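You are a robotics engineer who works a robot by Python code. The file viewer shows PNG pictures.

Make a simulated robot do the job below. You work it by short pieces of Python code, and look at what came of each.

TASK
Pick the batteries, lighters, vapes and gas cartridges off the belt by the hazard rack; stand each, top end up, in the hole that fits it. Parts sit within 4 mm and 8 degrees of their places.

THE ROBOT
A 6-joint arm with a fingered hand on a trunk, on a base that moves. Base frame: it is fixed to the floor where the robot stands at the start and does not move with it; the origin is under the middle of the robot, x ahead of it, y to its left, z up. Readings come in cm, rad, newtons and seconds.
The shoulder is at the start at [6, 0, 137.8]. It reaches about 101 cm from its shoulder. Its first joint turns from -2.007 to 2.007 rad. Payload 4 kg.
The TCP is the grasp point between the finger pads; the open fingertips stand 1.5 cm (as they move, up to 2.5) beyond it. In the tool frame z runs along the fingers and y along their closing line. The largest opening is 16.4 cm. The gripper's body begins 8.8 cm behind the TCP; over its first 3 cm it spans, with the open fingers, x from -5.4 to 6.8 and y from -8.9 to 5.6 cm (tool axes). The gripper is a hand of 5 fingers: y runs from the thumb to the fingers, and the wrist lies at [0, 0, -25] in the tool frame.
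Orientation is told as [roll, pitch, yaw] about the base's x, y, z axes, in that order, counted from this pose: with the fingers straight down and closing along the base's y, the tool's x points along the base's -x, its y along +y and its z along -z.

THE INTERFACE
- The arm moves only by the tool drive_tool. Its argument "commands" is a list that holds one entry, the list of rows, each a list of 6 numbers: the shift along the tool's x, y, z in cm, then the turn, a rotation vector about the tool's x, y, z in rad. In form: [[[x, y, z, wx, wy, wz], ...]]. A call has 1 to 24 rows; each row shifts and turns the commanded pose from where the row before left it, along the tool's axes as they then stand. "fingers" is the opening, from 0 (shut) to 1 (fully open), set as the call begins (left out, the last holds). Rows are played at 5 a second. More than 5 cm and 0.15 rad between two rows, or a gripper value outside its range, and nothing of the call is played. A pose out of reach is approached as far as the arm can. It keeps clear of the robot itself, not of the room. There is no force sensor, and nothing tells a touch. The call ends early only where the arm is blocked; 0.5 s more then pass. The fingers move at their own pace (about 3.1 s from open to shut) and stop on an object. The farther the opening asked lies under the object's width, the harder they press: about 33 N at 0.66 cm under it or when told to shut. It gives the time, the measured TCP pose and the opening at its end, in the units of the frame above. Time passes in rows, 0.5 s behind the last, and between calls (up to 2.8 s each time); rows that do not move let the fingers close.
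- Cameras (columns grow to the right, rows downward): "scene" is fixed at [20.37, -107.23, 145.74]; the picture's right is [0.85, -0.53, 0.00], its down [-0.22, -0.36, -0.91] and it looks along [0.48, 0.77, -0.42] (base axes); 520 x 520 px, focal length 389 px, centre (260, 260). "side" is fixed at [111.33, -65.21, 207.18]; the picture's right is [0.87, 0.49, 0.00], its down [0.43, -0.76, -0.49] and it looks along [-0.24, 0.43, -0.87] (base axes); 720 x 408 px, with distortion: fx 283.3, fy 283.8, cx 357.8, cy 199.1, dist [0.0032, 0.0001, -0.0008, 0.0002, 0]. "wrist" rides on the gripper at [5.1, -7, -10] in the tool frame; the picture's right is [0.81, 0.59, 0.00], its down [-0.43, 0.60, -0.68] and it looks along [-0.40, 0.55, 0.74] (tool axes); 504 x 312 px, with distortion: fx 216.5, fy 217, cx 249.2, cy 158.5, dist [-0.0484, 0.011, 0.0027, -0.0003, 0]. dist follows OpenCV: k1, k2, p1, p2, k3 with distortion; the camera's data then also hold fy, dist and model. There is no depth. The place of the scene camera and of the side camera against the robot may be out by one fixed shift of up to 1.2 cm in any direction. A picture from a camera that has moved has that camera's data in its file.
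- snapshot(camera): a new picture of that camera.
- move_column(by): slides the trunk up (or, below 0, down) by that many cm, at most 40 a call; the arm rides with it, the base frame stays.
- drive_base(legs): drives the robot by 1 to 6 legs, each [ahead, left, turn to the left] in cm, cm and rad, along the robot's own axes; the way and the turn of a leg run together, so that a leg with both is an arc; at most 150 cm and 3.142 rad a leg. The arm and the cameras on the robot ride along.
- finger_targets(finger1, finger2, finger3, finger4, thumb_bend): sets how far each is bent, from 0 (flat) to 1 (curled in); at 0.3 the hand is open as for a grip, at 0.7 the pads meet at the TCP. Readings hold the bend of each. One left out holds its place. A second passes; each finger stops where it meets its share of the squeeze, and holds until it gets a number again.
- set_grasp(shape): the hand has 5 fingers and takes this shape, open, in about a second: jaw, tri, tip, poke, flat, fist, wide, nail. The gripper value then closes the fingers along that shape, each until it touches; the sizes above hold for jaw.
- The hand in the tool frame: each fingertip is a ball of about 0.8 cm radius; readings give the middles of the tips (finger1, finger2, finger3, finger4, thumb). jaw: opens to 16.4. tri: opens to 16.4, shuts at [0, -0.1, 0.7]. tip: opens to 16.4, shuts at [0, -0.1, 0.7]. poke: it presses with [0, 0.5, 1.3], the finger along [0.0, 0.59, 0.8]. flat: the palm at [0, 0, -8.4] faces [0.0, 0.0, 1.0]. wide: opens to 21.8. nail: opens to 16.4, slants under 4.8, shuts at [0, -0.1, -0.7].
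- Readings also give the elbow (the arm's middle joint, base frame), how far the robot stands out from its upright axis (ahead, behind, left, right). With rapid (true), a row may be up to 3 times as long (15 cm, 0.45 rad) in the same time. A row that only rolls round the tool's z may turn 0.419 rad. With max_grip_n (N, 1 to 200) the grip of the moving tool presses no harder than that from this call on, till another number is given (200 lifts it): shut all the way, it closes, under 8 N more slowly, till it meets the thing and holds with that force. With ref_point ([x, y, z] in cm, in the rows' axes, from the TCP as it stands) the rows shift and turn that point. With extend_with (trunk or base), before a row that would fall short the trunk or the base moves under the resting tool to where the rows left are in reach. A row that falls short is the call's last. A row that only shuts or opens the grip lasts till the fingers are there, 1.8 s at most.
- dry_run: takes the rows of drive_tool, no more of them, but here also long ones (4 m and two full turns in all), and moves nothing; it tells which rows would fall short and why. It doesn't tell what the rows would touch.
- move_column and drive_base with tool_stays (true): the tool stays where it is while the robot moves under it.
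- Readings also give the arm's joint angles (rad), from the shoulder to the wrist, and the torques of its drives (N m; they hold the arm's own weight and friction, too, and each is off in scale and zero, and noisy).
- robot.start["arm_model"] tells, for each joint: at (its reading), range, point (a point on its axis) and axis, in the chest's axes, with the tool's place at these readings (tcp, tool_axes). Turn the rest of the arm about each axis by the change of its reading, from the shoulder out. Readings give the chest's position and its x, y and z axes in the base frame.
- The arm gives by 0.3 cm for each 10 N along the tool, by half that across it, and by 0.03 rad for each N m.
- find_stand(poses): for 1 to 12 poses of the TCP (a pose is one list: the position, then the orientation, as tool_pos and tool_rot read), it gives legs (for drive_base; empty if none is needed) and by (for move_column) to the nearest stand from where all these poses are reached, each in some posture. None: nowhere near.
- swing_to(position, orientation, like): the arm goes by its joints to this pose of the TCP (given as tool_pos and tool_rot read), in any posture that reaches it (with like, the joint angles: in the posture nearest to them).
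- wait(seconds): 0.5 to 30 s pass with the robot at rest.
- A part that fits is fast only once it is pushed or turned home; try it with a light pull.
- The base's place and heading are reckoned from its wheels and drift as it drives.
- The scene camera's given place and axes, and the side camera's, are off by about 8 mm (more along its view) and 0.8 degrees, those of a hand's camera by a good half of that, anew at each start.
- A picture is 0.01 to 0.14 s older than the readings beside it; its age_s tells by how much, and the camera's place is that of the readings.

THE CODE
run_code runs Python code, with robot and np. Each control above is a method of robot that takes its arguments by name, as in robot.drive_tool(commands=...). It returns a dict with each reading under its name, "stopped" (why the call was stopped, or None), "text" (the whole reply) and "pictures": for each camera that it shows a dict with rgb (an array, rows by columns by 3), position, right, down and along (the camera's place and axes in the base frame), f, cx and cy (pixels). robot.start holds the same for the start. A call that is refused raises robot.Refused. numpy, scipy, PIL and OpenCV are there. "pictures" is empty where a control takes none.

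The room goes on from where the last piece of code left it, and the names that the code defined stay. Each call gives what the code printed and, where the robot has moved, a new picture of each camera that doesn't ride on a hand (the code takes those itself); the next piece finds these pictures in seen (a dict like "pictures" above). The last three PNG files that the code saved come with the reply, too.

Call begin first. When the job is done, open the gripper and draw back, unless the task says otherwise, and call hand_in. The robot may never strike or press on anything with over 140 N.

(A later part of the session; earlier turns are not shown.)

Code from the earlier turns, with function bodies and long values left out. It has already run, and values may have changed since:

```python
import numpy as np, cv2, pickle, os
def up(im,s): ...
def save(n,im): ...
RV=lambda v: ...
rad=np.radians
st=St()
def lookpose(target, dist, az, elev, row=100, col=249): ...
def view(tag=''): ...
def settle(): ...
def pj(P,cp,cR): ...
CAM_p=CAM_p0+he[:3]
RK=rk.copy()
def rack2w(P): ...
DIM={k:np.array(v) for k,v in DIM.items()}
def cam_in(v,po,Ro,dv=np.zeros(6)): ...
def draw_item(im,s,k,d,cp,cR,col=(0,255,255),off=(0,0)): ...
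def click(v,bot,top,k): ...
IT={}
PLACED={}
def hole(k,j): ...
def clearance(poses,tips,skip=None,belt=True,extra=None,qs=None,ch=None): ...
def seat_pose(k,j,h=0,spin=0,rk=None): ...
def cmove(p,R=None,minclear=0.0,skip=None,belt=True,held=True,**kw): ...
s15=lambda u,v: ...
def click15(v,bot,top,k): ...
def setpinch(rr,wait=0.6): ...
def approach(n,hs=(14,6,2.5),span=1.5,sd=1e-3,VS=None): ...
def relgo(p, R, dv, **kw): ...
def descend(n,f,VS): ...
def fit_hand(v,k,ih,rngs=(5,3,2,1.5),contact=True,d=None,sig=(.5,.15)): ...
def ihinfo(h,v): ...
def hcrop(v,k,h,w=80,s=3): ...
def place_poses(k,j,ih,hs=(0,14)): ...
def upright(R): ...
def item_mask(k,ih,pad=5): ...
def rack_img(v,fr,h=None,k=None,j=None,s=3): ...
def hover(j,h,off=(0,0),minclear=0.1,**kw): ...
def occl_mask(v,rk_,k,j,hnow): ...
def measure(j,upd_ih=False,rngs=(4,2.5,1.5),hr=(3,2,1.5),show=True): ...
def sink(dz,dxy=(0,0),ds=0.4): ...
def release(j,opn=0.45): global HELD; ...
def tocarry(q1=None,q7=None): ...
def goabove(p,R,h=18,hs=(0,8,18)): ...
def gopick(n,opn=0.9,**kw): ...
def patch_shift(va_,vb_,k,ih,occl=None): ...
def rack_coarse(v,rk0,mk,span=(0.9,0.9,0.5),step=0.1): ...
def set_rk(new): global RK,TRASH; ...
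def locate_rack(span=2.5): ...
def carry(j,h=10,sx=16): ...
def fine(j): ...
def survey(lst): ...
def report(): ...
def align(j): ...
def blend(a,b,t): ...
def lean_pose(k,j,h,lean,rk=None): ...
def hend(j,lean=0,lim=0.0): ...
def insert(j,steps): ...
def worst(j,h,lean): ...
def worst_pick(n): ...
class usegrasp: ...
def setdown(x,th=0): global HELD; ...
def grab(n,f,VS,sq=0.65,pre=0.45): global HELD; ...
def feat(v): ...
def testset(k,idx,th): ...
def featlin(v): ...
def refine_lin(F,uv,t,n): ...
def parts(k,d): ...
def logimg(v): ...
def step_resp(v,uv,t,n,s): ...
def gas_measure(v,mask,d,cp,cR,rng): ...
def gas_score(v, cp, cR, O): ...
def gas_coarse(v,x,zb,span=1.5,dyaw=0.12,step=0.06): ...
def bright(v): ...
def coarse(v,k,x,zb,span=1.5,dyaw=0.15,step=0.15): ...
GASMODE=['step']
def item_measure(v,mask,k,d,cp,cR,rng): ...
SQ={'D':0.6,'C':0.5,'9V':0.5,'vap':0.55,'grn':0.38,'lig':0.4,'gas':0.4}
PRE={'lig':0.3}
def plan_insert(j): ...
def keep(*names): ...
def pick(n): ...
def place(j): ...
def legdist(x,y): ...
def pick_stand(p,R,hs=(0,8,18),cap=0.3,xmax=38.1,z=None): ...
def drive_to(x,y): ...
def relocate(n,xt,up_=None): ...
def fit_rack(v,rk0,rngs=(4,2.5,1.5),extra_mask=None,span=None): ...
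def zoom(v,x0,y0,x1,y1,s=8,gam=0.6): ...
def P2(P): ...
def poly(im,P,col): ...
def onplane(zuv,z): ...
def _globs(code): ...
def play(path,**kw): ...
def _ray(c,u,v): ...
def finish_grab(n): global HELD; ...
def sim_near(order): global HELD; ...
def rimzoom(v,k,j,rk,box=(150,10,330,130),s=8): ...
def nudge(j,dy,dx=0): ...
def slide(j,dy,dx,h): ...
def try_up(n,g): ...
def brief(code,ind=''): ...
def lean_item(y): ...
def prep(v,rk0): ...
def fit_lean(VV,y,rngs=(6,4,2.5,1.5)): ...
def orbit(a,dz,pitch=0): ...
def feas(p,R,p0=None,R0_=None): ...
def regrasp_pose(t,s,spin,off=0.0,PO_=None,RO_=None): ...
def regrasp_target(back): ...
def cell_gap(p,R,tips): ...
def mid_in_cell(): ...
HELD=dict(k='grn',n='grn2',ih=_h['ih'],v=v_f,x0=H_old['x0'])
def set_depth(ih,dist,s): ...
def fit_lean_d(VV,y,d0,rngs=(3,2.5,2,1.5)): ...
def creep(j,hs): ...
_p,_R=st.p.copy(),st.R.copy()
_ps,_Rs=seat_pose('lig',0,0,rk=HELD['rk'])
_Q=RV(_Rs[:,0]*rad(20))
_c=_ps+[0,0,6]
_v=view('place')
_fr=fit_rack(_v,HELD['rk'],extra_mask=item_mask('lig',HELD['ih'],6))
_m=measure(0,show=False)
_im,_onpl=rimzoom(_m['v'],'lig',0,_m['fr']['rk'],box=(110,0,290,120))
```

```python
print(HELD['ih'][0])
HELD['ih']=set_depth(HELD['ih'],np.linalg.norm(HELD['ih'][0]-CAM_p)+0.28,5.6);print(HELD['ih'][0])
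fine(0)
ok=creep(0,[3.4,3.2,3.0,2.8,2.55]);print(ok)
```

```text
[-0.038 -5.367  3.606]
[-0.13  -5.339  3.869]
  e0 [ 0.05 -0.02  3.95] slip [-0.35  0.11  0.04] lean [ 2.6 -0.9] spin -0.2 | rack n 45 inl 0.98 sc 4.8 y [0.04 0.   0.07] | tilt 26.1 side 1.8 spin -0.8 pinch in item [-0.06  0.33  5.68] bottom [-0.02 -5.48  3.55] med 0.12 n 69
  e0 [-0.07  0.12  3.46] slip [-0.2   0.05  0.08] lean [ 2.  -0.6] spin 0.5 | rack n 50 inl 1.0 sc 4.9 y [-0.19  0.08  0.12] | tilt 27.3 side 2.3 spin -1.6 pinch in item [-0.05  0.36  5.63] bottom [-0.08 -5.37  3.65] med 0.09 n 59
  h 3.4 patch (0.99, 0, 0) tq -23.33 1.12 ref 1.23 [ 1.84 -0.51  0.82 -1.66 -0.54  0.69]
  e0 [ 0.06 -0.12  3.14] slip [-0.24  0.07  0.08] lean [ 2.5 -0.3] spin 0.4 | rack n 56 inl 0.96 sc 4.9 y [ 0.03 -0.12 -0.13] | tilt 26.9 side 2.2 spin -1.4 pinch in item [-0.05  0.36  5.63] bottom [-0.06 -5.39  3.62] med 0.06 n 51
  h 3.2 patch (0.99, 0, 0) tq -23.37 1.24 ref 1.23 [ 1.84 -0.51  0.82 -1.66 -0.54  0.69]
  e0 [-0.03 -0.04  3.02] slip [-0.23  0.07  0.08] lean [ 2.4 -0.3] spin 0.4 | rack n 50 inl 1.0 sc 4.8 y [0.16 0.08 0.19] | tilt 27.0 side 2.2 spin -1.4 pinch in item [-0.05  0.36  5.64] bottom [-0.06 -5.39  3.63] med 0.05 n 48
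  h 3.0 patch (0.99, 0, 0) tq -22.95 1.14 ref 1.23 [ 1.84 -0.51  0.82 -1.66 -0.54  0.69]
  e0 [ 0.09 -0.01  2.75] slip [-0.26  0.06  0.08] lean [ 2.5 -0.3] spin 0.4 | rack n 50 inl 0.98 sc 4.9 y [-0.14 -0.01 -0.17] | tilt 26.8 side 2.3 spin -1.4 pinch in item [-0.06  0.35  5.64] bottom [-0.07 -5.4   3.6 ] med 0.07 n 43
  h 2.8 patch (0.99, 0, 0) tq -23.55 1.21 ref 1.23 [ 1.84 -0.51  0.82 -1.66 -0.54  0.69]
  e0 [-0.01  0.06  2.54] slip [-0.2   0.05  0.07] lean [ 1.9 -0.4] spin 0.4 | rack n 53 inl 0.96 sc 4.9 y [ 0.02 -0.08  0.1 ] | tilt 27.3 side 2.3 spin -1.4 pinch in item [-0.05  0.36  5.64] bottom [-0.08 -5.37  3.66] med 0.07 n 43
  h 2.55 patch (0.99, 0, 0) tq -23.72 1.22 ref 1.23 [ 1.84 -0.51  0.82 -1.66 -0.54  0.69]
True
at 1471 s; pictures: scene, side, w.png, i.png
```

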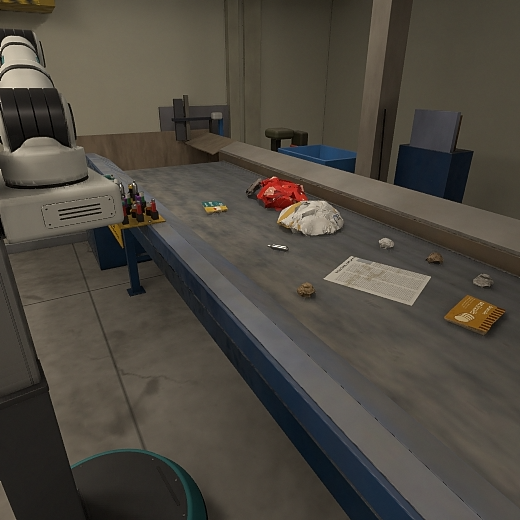

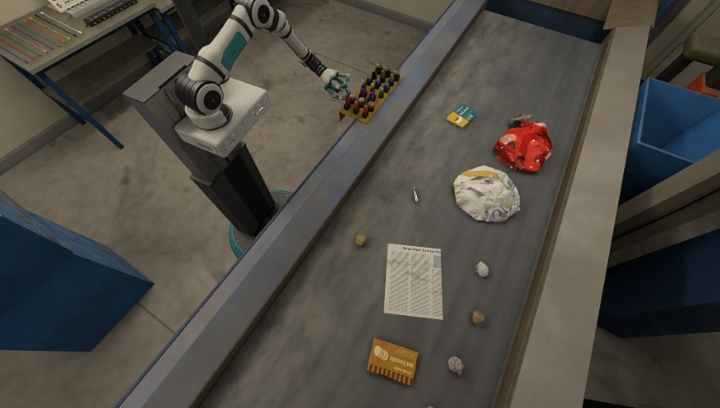

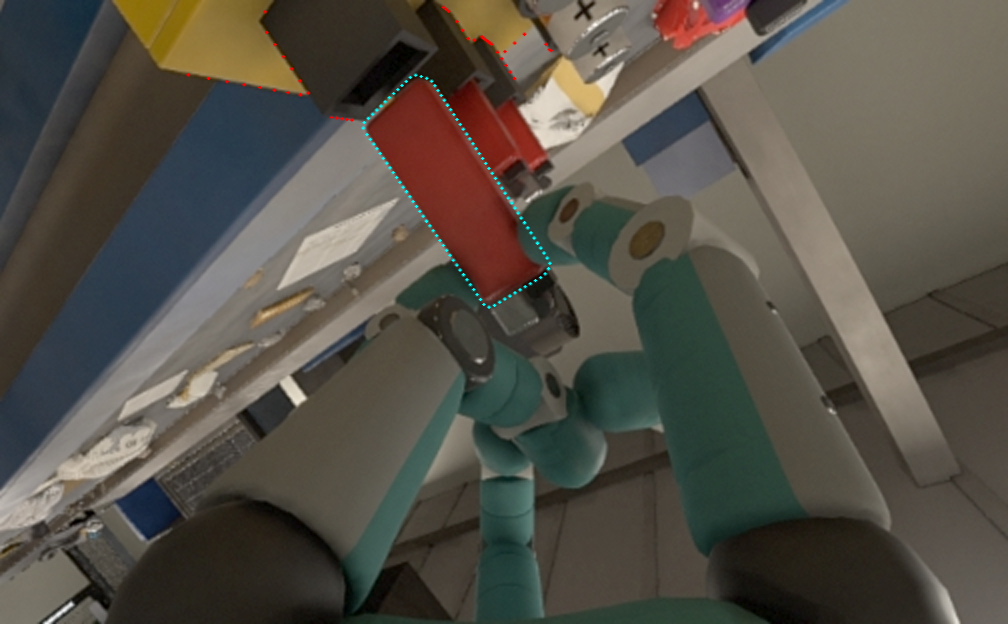

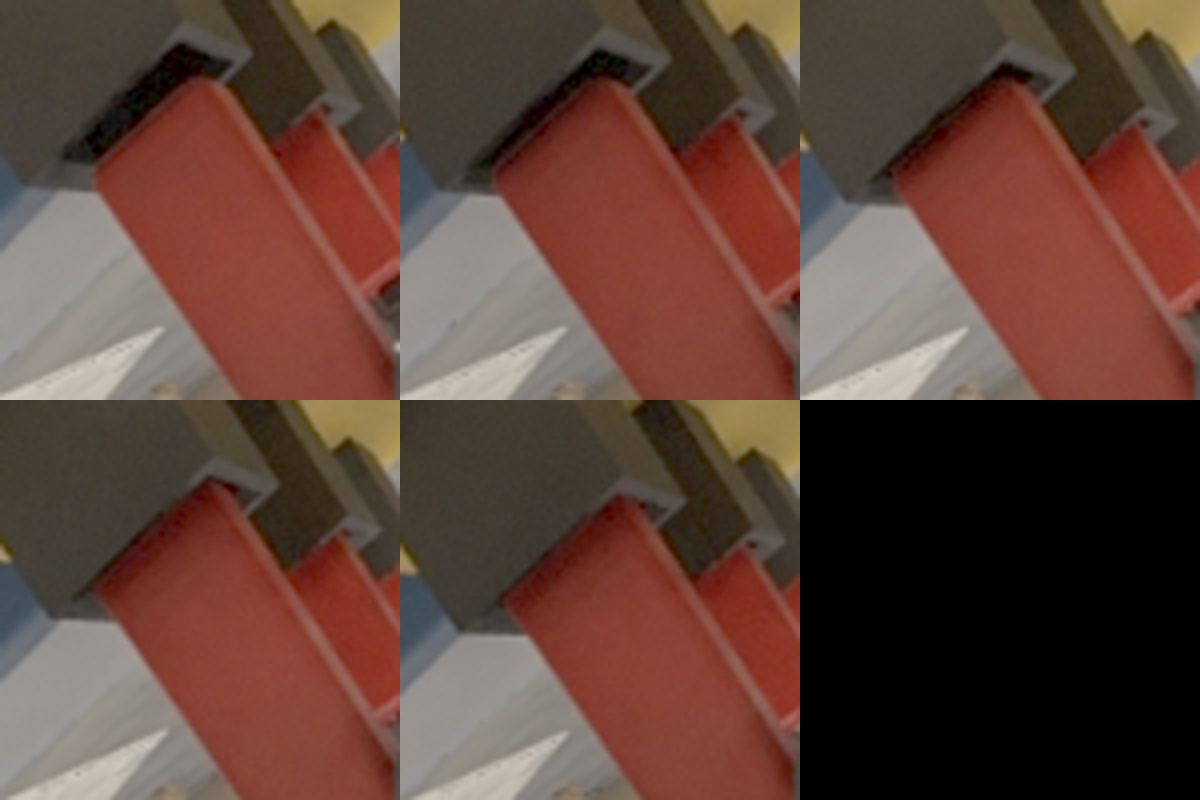

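```python
print(worst(0,0.35,0))
ok=creep(0,[1.9,1.1,0.35]);print(ok)
if ok:
    release(0,opn=0.35)
    pick('gas3');keep('r.png','c.png','g.png')
```

```text
[(0, 2, 1.05), (0, 2, 1.24), (0, 1, 1.46), (0, 2, 1.53)]
  e0 [ 0.02 -0.06  1.98] slip [-0.17  0.07  0.07] lean [ 1.7 -0.5] spin 0.4 | rack n 59 inl 0.98 sc 5.0 y [-0.01  0.07  0.06] | tilt 27.5 side 2.1 spin -1.4 pinch in item [-0.05  0.36  5.64] bottom [-0.06 -5.36  3.68] med 0.08 n 36
  h 1.9 patch (0.99, 0, 0) tq -23.78 1.26 ref 1.22 [ 1.84 -0.51  0.82 -1.66 -0.54  0.69]
  e0 [-0.08  0.07  1.04] slip [-0.06 -0.    0.09] lean [0.7 0.1] spin 0.4 | rack n 70 inl 0.99 sc 5.0 y [ 0.01  0.03 -0.11] | tilt 28.5 side 2.7 spin -1.4 pinch in item [-0.05  0.37  5.73] bottom [-0.13 -5.29  3.77] med 0.11 n 31
  h 1.1 patch (0.98, 0, 0) tq -24.05 1.28 ref 1.22 [ 1.84 -0.51  0.82 -1.69 -0.36  0.6 ]
  e0 [-0.06  0.01  0.34] slip [ 0.08 -0.04  0.1 ] lean [-0.5  0.2] spin 0.3 | rack n 71 inl 0.97 sc 5.0 y [ 0.09  0.05 -0.02] | tilt 29.9 side 2.9 spin -1.3 pinch in item [-0.03  0.38  5.73] bottom [-0.17 -5.21  3.89] med 0.13 n 19
  h 0.35 patch (0.97, 0, 0) tq -23.17 1.23 ref 1.22 [ 1.84 -0.51  0.82 -1.69 -0.36  0.6 ]
True
open 1478.5 fingers [0.62, 0.75, 0.76, 0.62, 1.0] [[2.33, -0.83, 0.72], [1.58, 2.19, -3.14], [-1.54, 2.08, -3.24], [-2.26, -0.79, 0.57], [0.02, 2.78, -3.98]]
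gas3 {'rail': 16.89, 'plate': 26.67, 'belt': 0.55, 'trash': 4.49}
 stand [ 32.    -9.   137.74   0.  ] 0.36 [-0.434  1.515  0.     0.965 -0.761  0.777 -1.064]
Traceback (most recent call last):
  File "code156", line 5, in <module>
    pick('gas3');keep('r.png','c.png','g.png')
    ~~~~^^^^^^^^
RuntimeError: coarse weak 5.0
at 1498 s; pictures: scene, side, i.png, r.png, w.png
```

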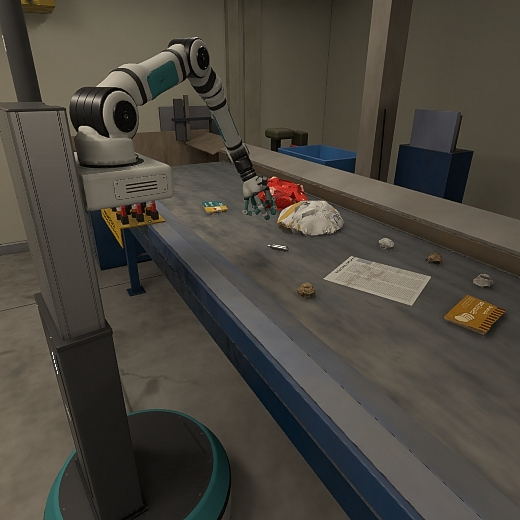

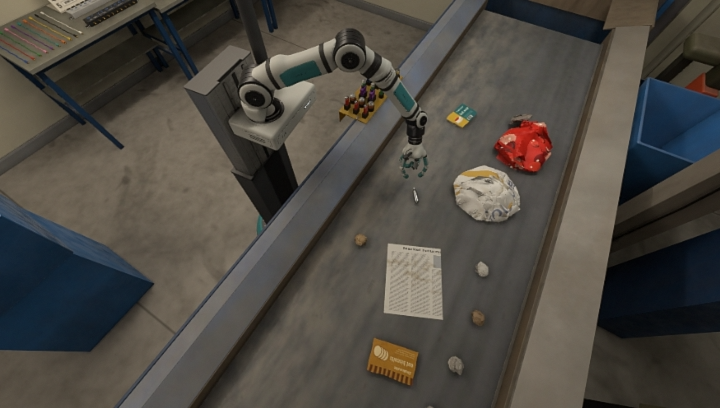

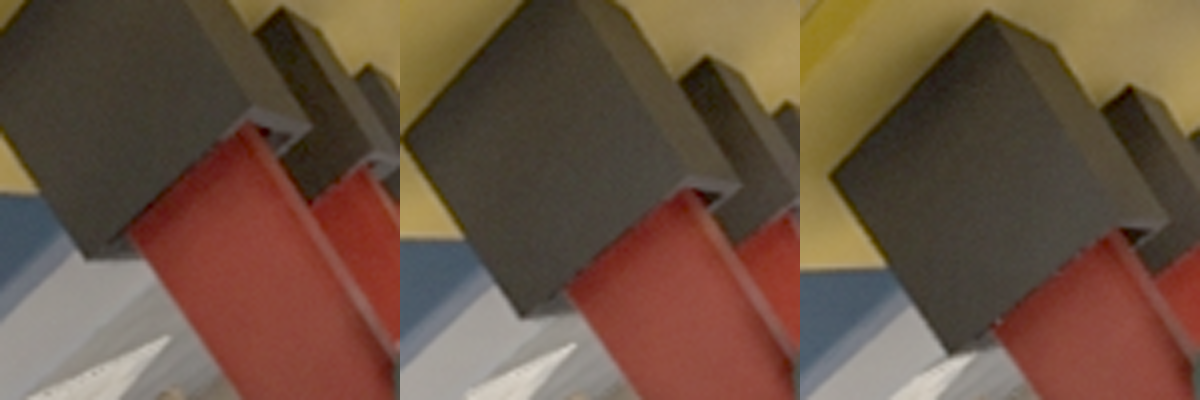

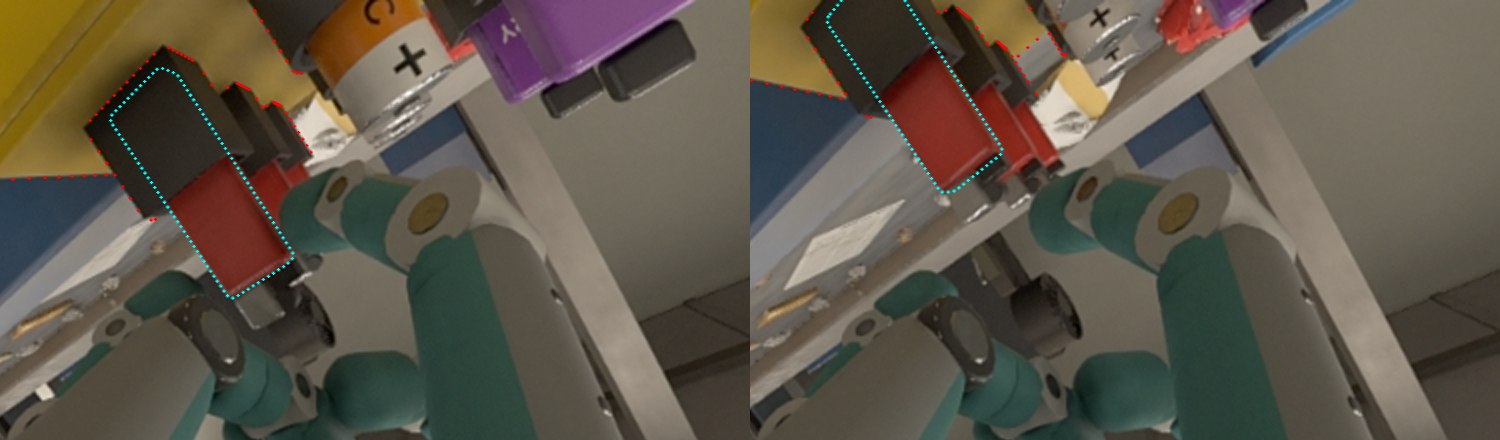

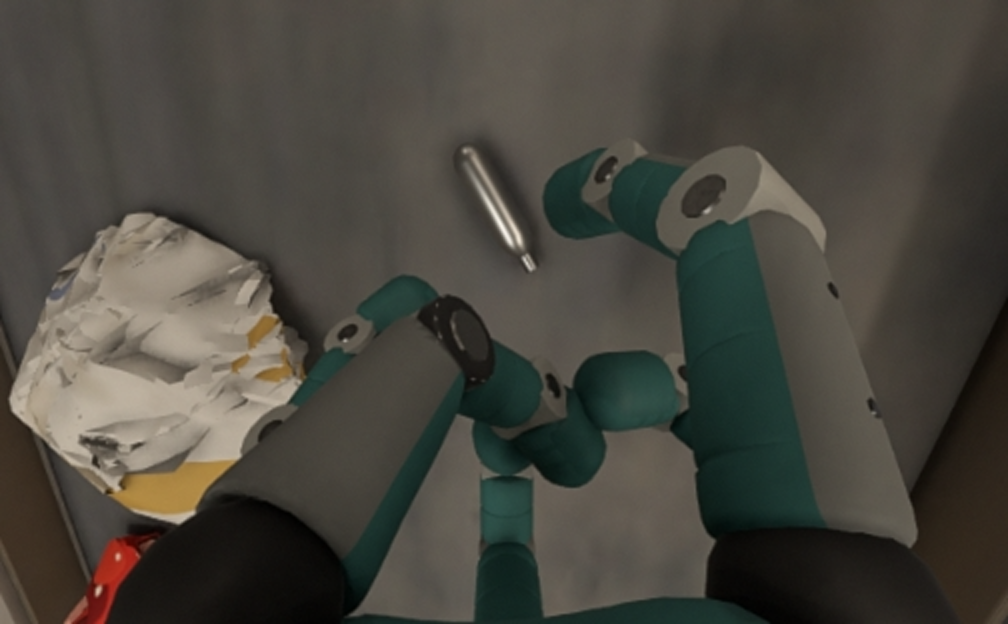

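```python
v=view()
_x=click(v,(693,218),(800,406),'gas');print(_x,IT['gas3'])
IT['gas3']=_x
_coarse1=coarse
def coarse(v,k,x,zb,span=1.5,dyaw=0.15,step=0.15):
    r=_coarse1(v,k,x,zb,min(span,0.5),0.06,step);print('coarse',r)
    return r[0],max(r[1],10)
try:
    _f,_VS=approach('gas3',span=0.5)
finally: coarse=_coarse1
print(worst_pick('gas3'))
```

```text
[103.179   5.93    2.069] [102.312   5.312   2.083]
coarse (np.float32(8.878995), array([103.069,   5.73 ,   2.069]))
Traceback (most recent call last):
  File "code157", line 9, in <module>
    _f,_VS=approach('gas3',span=0.5)
           ~~~~~~~~^^^^^^^^^^^^^^^^^
  File "code157", line 7, in coarse
    return r[0],max(r[1],10)
                ~~~^^^^^^^^^
ValueError: The truth value of an array with more than one element is ambiguous. Use a.any() or a.all()
at 1500 s; pictures: scene, side
```

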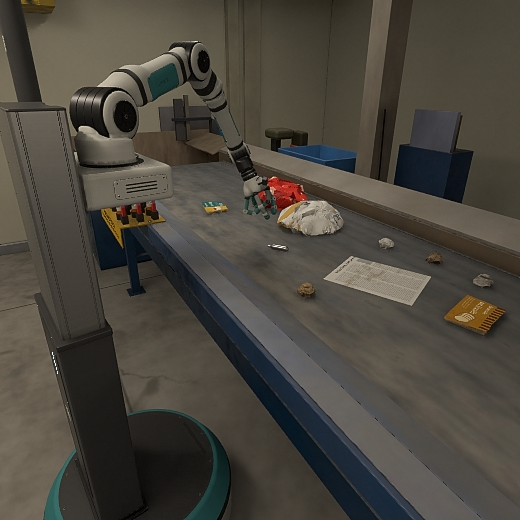

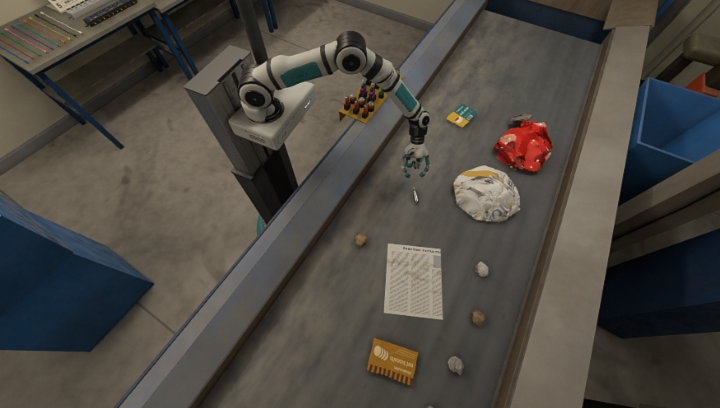

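```python
def coarse(v,k,x,zb,span=1.5,dyaw=0.15,step=0.15):
    r=_coarse1(v,k,x,zb,min(span,0.5),0.06,step);print('coarse',r)
    return max(r[0],10),r[1]
try:
    _f,_VS=approach('gas3',span=0.5)
finally: coarse=_coarse1
print(worst_pick('gas3'))
```

```text
coarse (np.float32(8.418123), array([103.219,   5.76 ,   2.069]))
 h 14 x [103.25   5.73] 118.1 zb 82.95 d [1.09 1.09 8.9 ] med 0.25 [47] dv [-0.    -0.     0.015]
 h 6 x [103.188   5.732] 118.8 zb 83.0 d [1.09 1.09 8.9 ] med 0.22 [48, 77] dv [ 0.017  0.005 -0.001]
 h 2.5 x [103.148   5.758] 119.0 zb 83.04 d [1.09 1.09 8.9 ] med 0.24 [46, 78, 105] dv [ 0.031 -0.031  0.005]
{'belt': [(0, 3, 0.54), (3, 3, 0.54)]}
at 1503 s; pictures: scene, side, c.png, w.png
```

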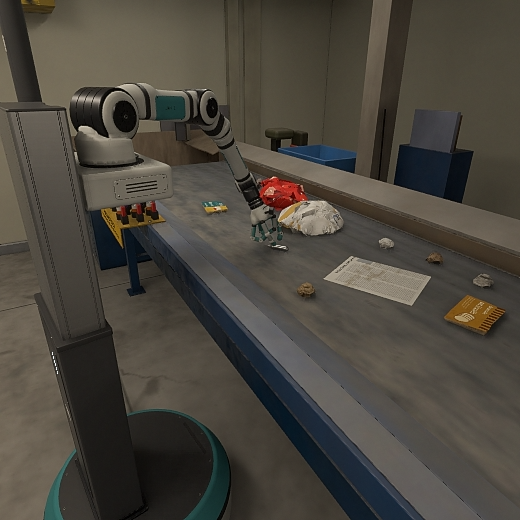

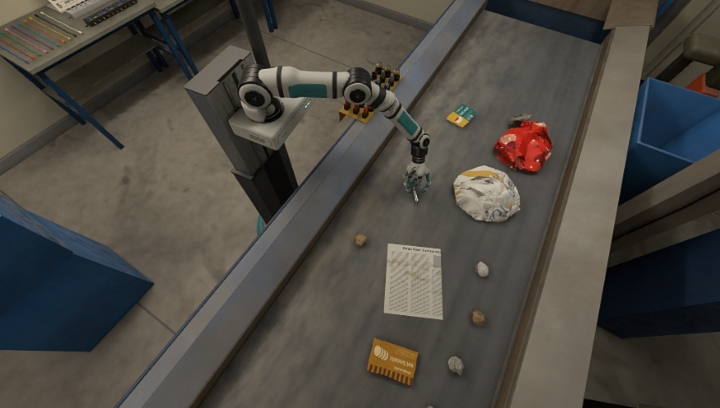

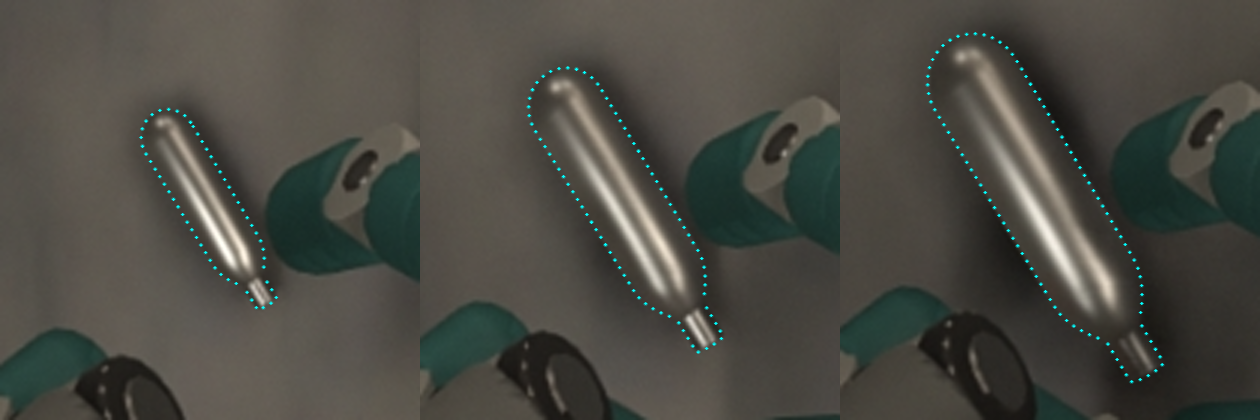

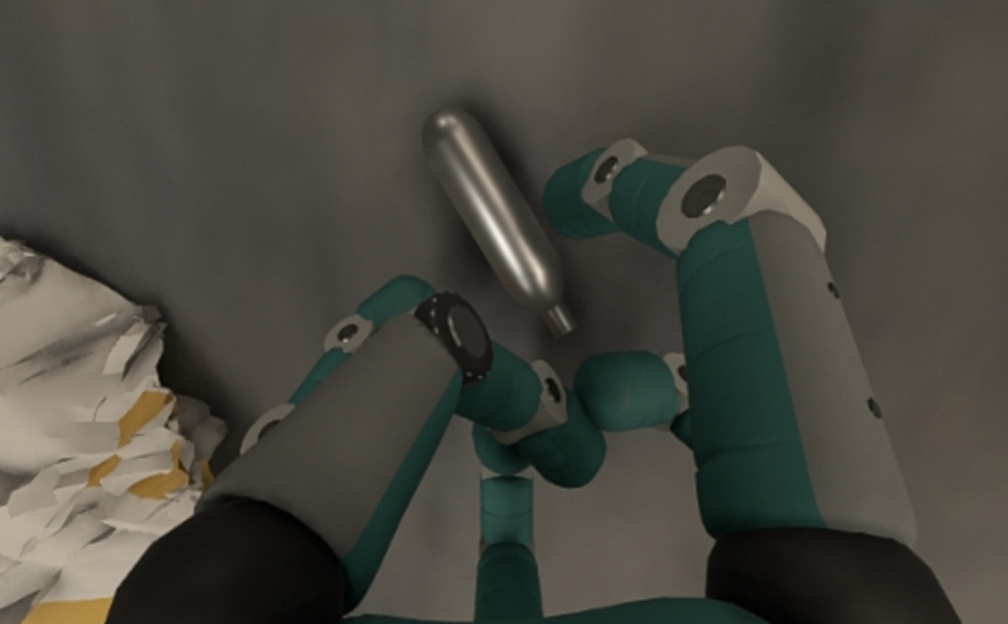

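```python
grab('gas3',_f,_VS,sq=SQ['gas'],pre=PRE.get('gas',0.45))
print(plan_insert(0))
```

```text
err [ 0.11  0.01 -0.83] x -0.09 zb 83.01
  err [ 0.07 -0.03  0.17] x -0.05 zb 83.01
  err [-0.06  0.02 -0.01] x 0.05 zb 83.02
  shut 0.53 [0.65, 0.75, 0.76, 0.65, 1.0] [ 1.57 -0.49  0.7 ] [-1.68 -0.5   0.79]
  tilt 31.3 side 1.4 spin -0.2 pinch in item [-0.07 -0.    5.62] bottom [-0.12 -5.3   3.66] med 0.22 n 95
  tilt 35.0 side 2.3 spin -0.3 pinch in item [-0.04 -0.01  5.71] bottom [-0.22 -5.02  4.02] med 0.38 n 90 [ 1.65 -0.36  0.73] [-1.7  -0.31  0.78]
  insert plan [(np.float64(0.45), 0), (np.float64(0.65), 2), (np.float64(0.75), 4), (np.float64(0.85), 5.5)] (np.float64(0.45), 0) [(0, 2, 0.06), (0, 2, 0.35), (0, 1, 0.39), (3, 2, 0.72)]
[(np.float64(1.7704590372449038), 0), (np.float64(0.45), 0)]
at 1511 s; pictures: scene, side, g.png
```

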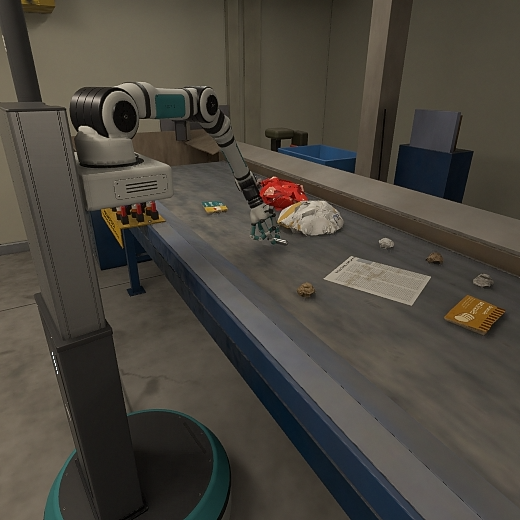

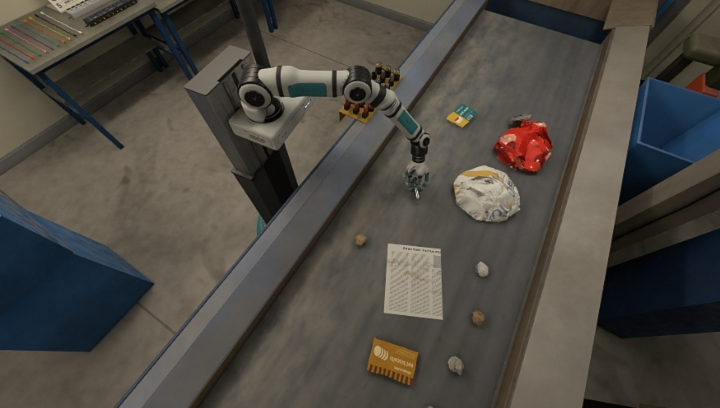

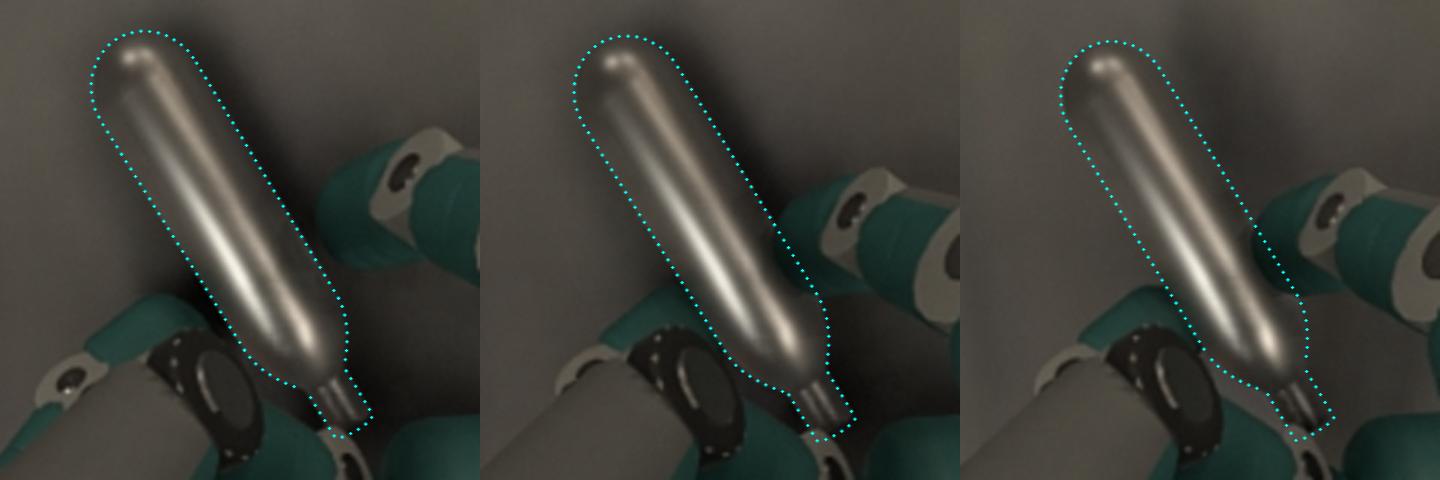

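```python
carry(0);GASMODE[0]='edge'
align(0)
_m=HELD['m'];print(_m['e0'],_m['mv'],plan_insert(0),hole('gas',0))
assert np.abs(_m['e0'][:2]).max()<0.17 and _m['mv']<0.25 if np.isscalar(_m['mv']) else True
ok=creep(0,[3.1,2.8,2.5,2.2,1.8]);print(ok);keep('a.png','i.png')
```

```text
rack at [ 0.114  0.351  0.015  0.001  0.    -0.001] n 451 inl 0.94 sc 5.0
 carry {'rail': 15.78, 'plate': 13.15, 'belt': 93.0, 'sleeve': 10.28, 'placed': 6.14, 'trash': 49.21} [-1.361  0.784  0.     1.66  -1.232  1.044  2.368]
  tilt 34.3 side 1.7 spin -0.3 pinch in item [-0.    0.    5.73] bottom [-0.19 -5.06  3.98] med 0.21 n 75 sd [0.034 0.026 0.082 0.017 0.007] (0.16, 5, 8)
  e0 [-0.23  0.08  5.84] slip [-0.06  0.03  0.02] lean [ 0.8 -0.2] spin -0.1 | rack n 175 inl 0.98 sc 4.9 y [ 0.02 -0.03 -0.1 ] | tilt 33.7 side 1.5 spin -0.3 pinch in item [-0.01  0.    5.71] bottom [-0.17 -5.08  3.93] med 0.25 n 69
  e0 [0.01 0.01 3.81] slip [-0.13  0.06  0.  ] lean [ 1.7 -0.6] spin -0.1 | rack n 162 inl 1.0 sc 4.8 y [-0.02  0.01  0.11] | tilt 32.8 side 1.1 spin -0.3 pinch in item [-0.01 -0.    5.73] bottom [-0.13 -5.15  3.86] med 0.20 n 59
  insert plan [(np.float64(0.65), 0), (np.float64(0.75), 2), (np.float64(0.85), 4), (np.float64(0.95), 5.5)] (np.float64(0.65), 0) [(0, 2, 0.08), (0, 2, 0.35), (0, 1, 0.44), (0, 2, 0.74)]
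[0.005 0.011 3.805] [-0.131  0.058  0.001] [(np.float64(1.7704590372449038), 0), (np.float64(0.65), 0)] ('c', np.float64(-5.598881427146439), np.float64(11.626622265862576), np.float64(1.6339143537447867), np.float64(1.6339143537447867), np.float64(3.1704590372449037), 5, 0)
  e0 [-0.06  0.13  3.09] slip [-0.18  0.07  0.01] lean [ 1.5 -0.8] spin 0.4 | rack n 164 inl 0.99 sc 4.8 y [ 0.08 -0.04  0.01] | tilt 32.4 side 1.0 spin -0.3 pinch in item [-0.01 -0.    5.72] bottom [-0.11 -5.16  3.82] med 0.14 n 57
  h 3.1 patch (0.99, 0, 0) tq -23.19 1.16 ref 1.13 [ 1.65 -0.36  0.73 -1.7  -0.31  0.78]
  e0 [0.04 0.02 2.83] slip [-0.13  0.05 -0.  ] lean [ 1.  -0.6] spin -0.1 | rack n 173 inl 0.99 sc 4.8 y [0.14 0.08 0.03] | tilt 32.9 side 1.2 spin -0.3 pinch in item [-0.   -0.    5.73] bottom [-0.14 -5.15  3.86] med 0.11 n 43
  h 2.8 patch (0.99, 0, 0) tq -23.54 1.16 ref 1.13 [ 1.65 -0.36  0.73 -1.7  -0.31  0.78]
  e0 [ 0.03 -0.18  2.44] slip [-0.15  0.05  0.  ] lean [ 1.5 -0.2] spin -0.1 | rack n 166 inl 0.99 sc 4.8 y [-0.17 -0.06  0.05] | tilt 32.7 side 1.1 spin -0.3 pinch in item [-0.   -0.    5.72] bottom [-0.13 -5.15  3.84] med 0.11 n 45
  h 2.5 patch (0.98, 0, 0) tq -23.33 1.18 ref 1.13 [ 1.65 -0.36  0.73 -1.7  -0.31  0.78]
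  e0 [ 0.01 -0.01  2.33] slip [-0.13  0.05  0.  ] lean [ 1.1 -0.5] spin -0.1 | rack n 170 inl 0.98 sc 4.8 y [ 0.09  0.07 -0.02] | tilt 32.9 side 1.1 spin -0.3 pinch in item [-0.   -0.    5.72] bottom [-0.13 -5.14  3.86] med 0.11 n 39
  h 2.2 patch (0.98, 0, 0) tq -23.15 1.18 ref 1.13 [ 1.65 -0.36  0.73 -1.7  -0.31  0.78]
  e0 [-0.06  0.1   1.74] slip [-0.12  0.04 -0.05] lean [ 1.6 -0.5] spin -0.1 | rack n 176 inl 0.99 sc 4.8 y [-0.08 -0.14 -0.08] | tilt 32.9 side 1.3 spin -0.3 pinch in item [-0.   -0.    5.78] bottom [-0.15 -5.18  3.89] med 0.30 n 40
  h 1.8 patch (0.97, 0, 0) tq -23.51 1.15 ref 1.13 [ 1.65 -0.36  0.73 -1.7  -0.31  0.78]
True
at 1540 s; pictures: scene, side, w.png, a.png, i.png
```

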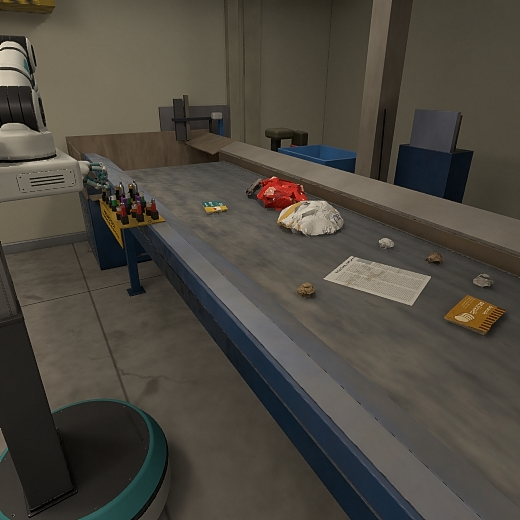

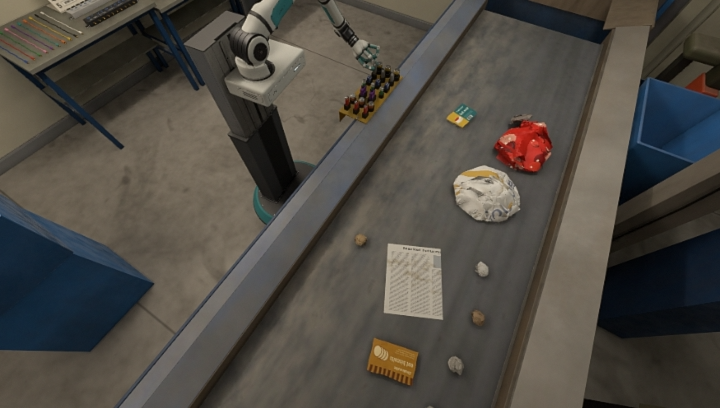

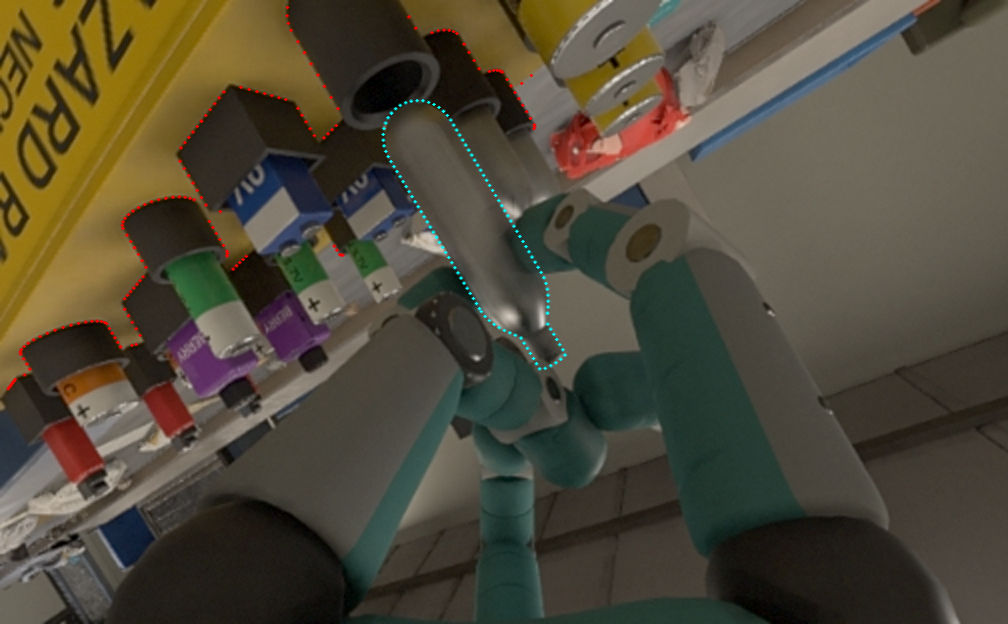

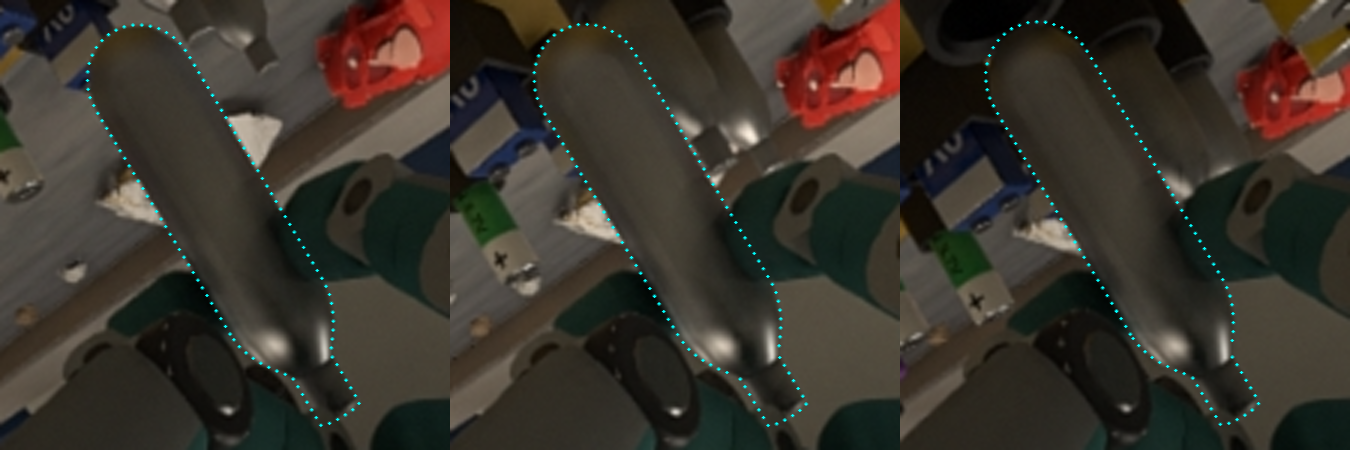

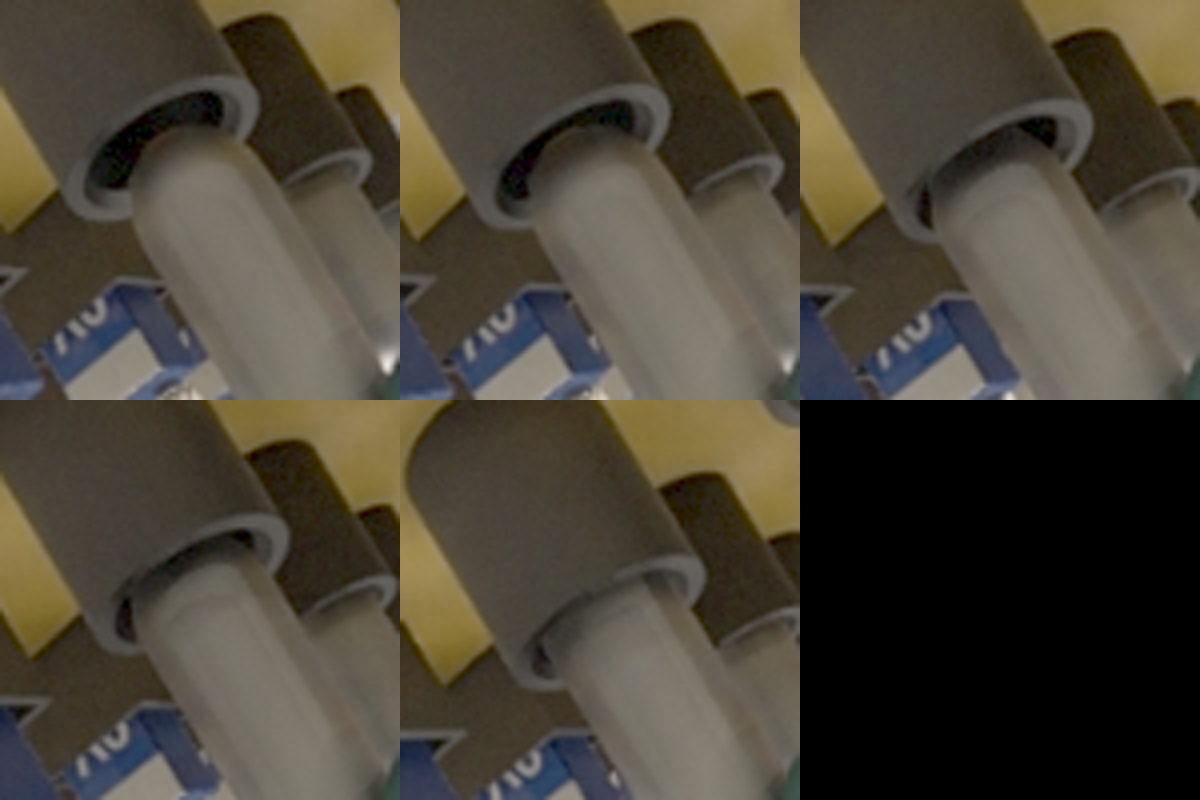

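```python
ok=creep(0,[1.2,0.65]);print(ok)
if ok: release(0,opn=0.22)
print(len(PLACED),IT)
```

```text
e0 [ 0.06 -0.06  1.16] slip [-0.1   0.03 -0.01] lean [ 0.9 -0.1] spin 0.4 | rack n 170 inl 0.99 sc 4.8 y [-0.03  0.12 -0.04] | tilt 33.1 side 1.3 spin -0.3 pinch in item [-0.    0.    5.73] bottom [-0.16 -5.13  3.89] med 0.15 n 38
  h 1.2 patch (0.96, 0, 0) tq -23.51 1.21 ref 1.15 [ 1.65 -0.36  0.73 -1.7  -0.31  0.78]
  e0 [-0.03  0.03  0.63] slip [ 0.07 -0.04 -0.01] lean [-1.1  0.1] spin -0.1 | rack n 169 inl 1.0 sc 4.9 y [ 0.12 -0.16  0.08] | tilt 34.9 side 2.0 spin -0.3 pinch in item [-0.    0.    5.73] bottom [-0.22 -5.03  4.03] med 0.20 n 32
  h 0.65 patch (0.95, 0, 0) tq -23.78 1.17 ref 1.15 [ 1.65 -0.36  0.73 -1.7  -0.31  0.78]
True
open 1544.3 fingers [0.63, 0.75, 0.76, 0.63, 1.0] [[2.13, -0.7, 0.76], [1.58, 2.19, -3.14], [-1.54, 2.08, -3.24], [-2.11, -0.61, 0.67], [0.02, 2.78, -3.98]]
20 {}
at 1547 s; pictures: scene, side, i.png, r.png
```

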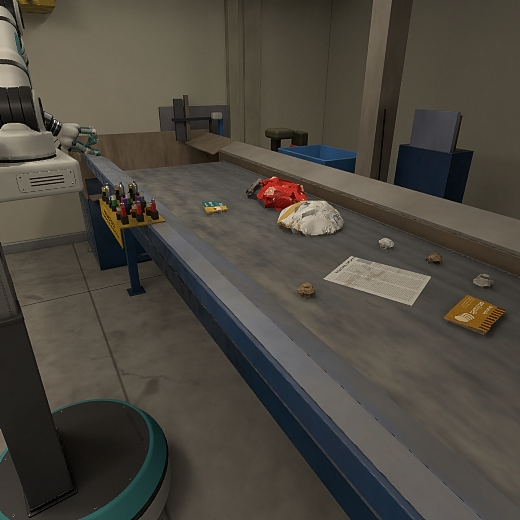

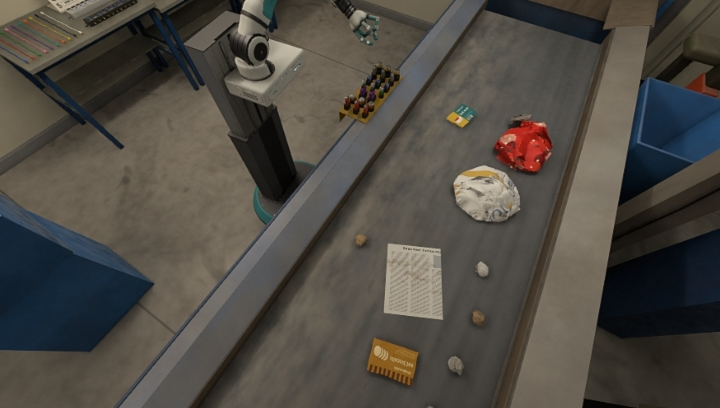

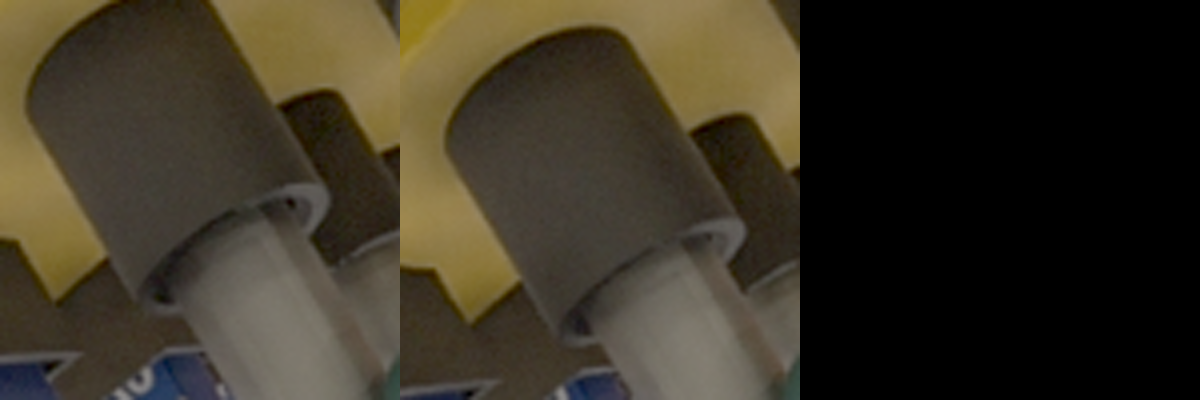

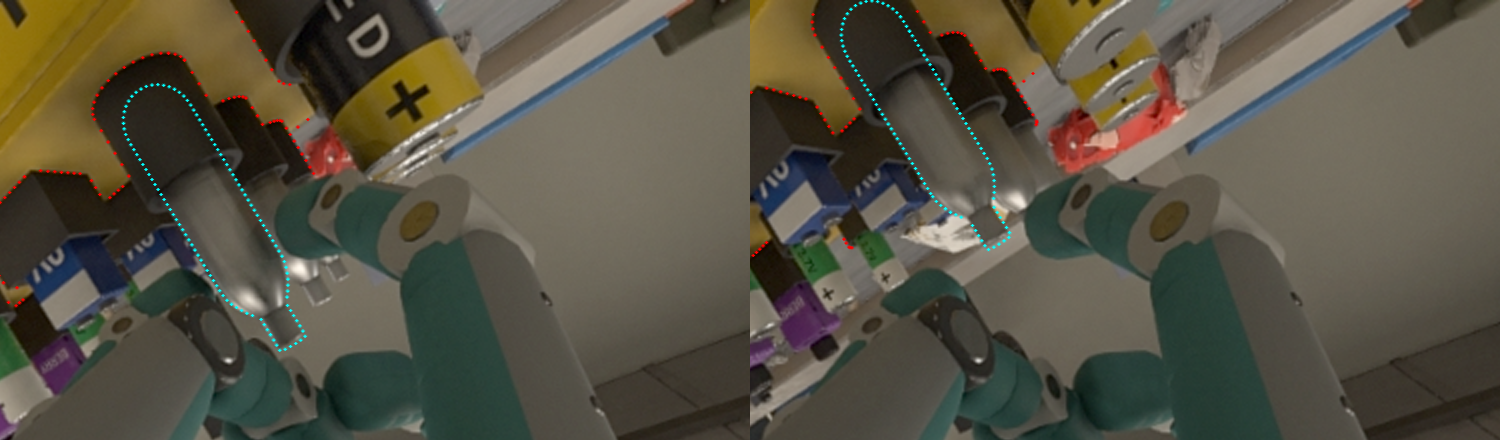

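```python
def inspect_view(v):
    fr=fit_rack(v,RK.copy());im=up(bright(v)['rgb'],3).copy()
    for (k,j) in PLACED:
        ps,Rs=seat_pose(k,j,0,rk=fr['rk']);c=cam_in(v,ps,Rs)
        uv=pj(np.array([[0,0,4.]]),*c)[0]
        if 0<uv[0]<504 and 0<uv[1]<312 and ((np.array([0,0,4.])-c[0])@c[1])[2]>3: draw_item(im,3,k,DIM[k],*c)
    print(fr['n'],round(fr['inl'],2),np.round(fr['y'][:3],2))
    return fr,im
INS=[]
_rk=RK
for _y,_az in [(11,0),(0,0),(-11,0)]:
    _t=rack2w(np.array([[0.,_y,4.]]))[0]
    for _el in (50,55,45,60):
        _p,_R=lookpose(_t,22,rad(_az+10),rad(_el),row=70)
        r_=feas(_p,_R);c=clearance([(_p,_R)],st.tips)
        print(_y,_el,np.round(_p),np.round(r_[1],2),min(c.values()))
```

```text
Traceback (most recent call last):
  File "code162", line 12, in <module>
    _t=rack2w(np.array([[0.,_y,4.]]))[0]
       ~~~~~~^^^^^^^^^^^^^^^^^^^^^^^^
  File "code15", line 4, in rack2w
    def rack2w(P): return RV(RK[3:])@np.array(P,float)+RK[:3]
                          ~~~~~~~~~~^~~~~~~~~~~~~~~~~~
ValueError: matmul: Input operand 1 has a mismatch in its core dimension 0, with gufunc signature (n?,k),(k,m?)->(n?,m?) (size 1 is different from 3)
at 1547 s; pictures: none, as the robot has not moved
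```

```python
for _y in (11,0,-11):
    _t=rack2w([0.,_y,4.])
    for _az in (-20,10,40):
      for _el in (45,60):
        _p,_R=lookpose(_t,22,rad(_az),rad(_el),row=70)
        r_=feas(_p,_R);c=clearance([(_p,_R)],st.tips)
        print(_y,_az,_el,np.round(_p),np.round(r_[1],2),min(c.values()))
print(st.p)
```

```text
11 -20 45 [ 58.  63. 111.] 0.39 2.92
11 -20 60 [ 60.  63. 111.] 0.4 4.25
11 10 45 [ 58.  61. 111.] 0.39 2.77
11 10 60 [ 60.  62. 111.] 0.4 4.02
11 40 45 [ 58.  59. 111.] 0.39 3.57
11 40 60 [ 60.  61. 111.] 0.4 4.25
0 -20 45 [ 57.  53. 111.] 0.4 5.44
0 -20 60 [ 59.  52. 111.] 0.41 5.95
0 10 45 [ 56.  50. 111.] 0.4 5.15
0 10 60 [ 59.  51. 111.] 0.41 6.05
0 40 45 [ 57.  49. 111.] 0.37 4.11
0 40 60 [ 59.  50. 111.] 0.4 5.61
-11 -20 45 [ 55.  42. 111.] 0.39 4.08
-11 -20 60 [ 58.  41. 111.] 0.42 5.1
-11 10 45 [ 55.  40. 111.] 0.2 5.34
-11 10 60 [ 58.  40. 111.] 0.4 5.61
-11 40 45 [ 56.  38. 111.] -0.23 4.24
-11 40 60 [ 58.  39. 111.] 0.34 6.31
[ 54.33  63.51 119.19]
at 1547 s; pictures: none, as the robot has not moved
```

```python
for _i,(_y,_az,_el) in enumerate([(11,10,55),(0,10,55),(-11,10,55)]):
    _p,_R=lookpose(rack2w([0.,_y,4.]),24,rad(_az),rad(_el),row=70)
    cmove(_p,_R,minclear=3.5,ds=2.0);settle()
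    _v=view('insp');_fr,_im=inspect_view(_v);INS.append((_v,_fr));save('n%d.png'%_i,_im[:600])
```

```text
261 0.98 [ 0.11  0.05 -0.1 ]
350 0.99 [ 0.08  0.05 -0.07]
315 0.98 [-0.09  0.08  0.07]
at 1555 s; pictures: scene, side, n0.png, n1.png, n2.png
```

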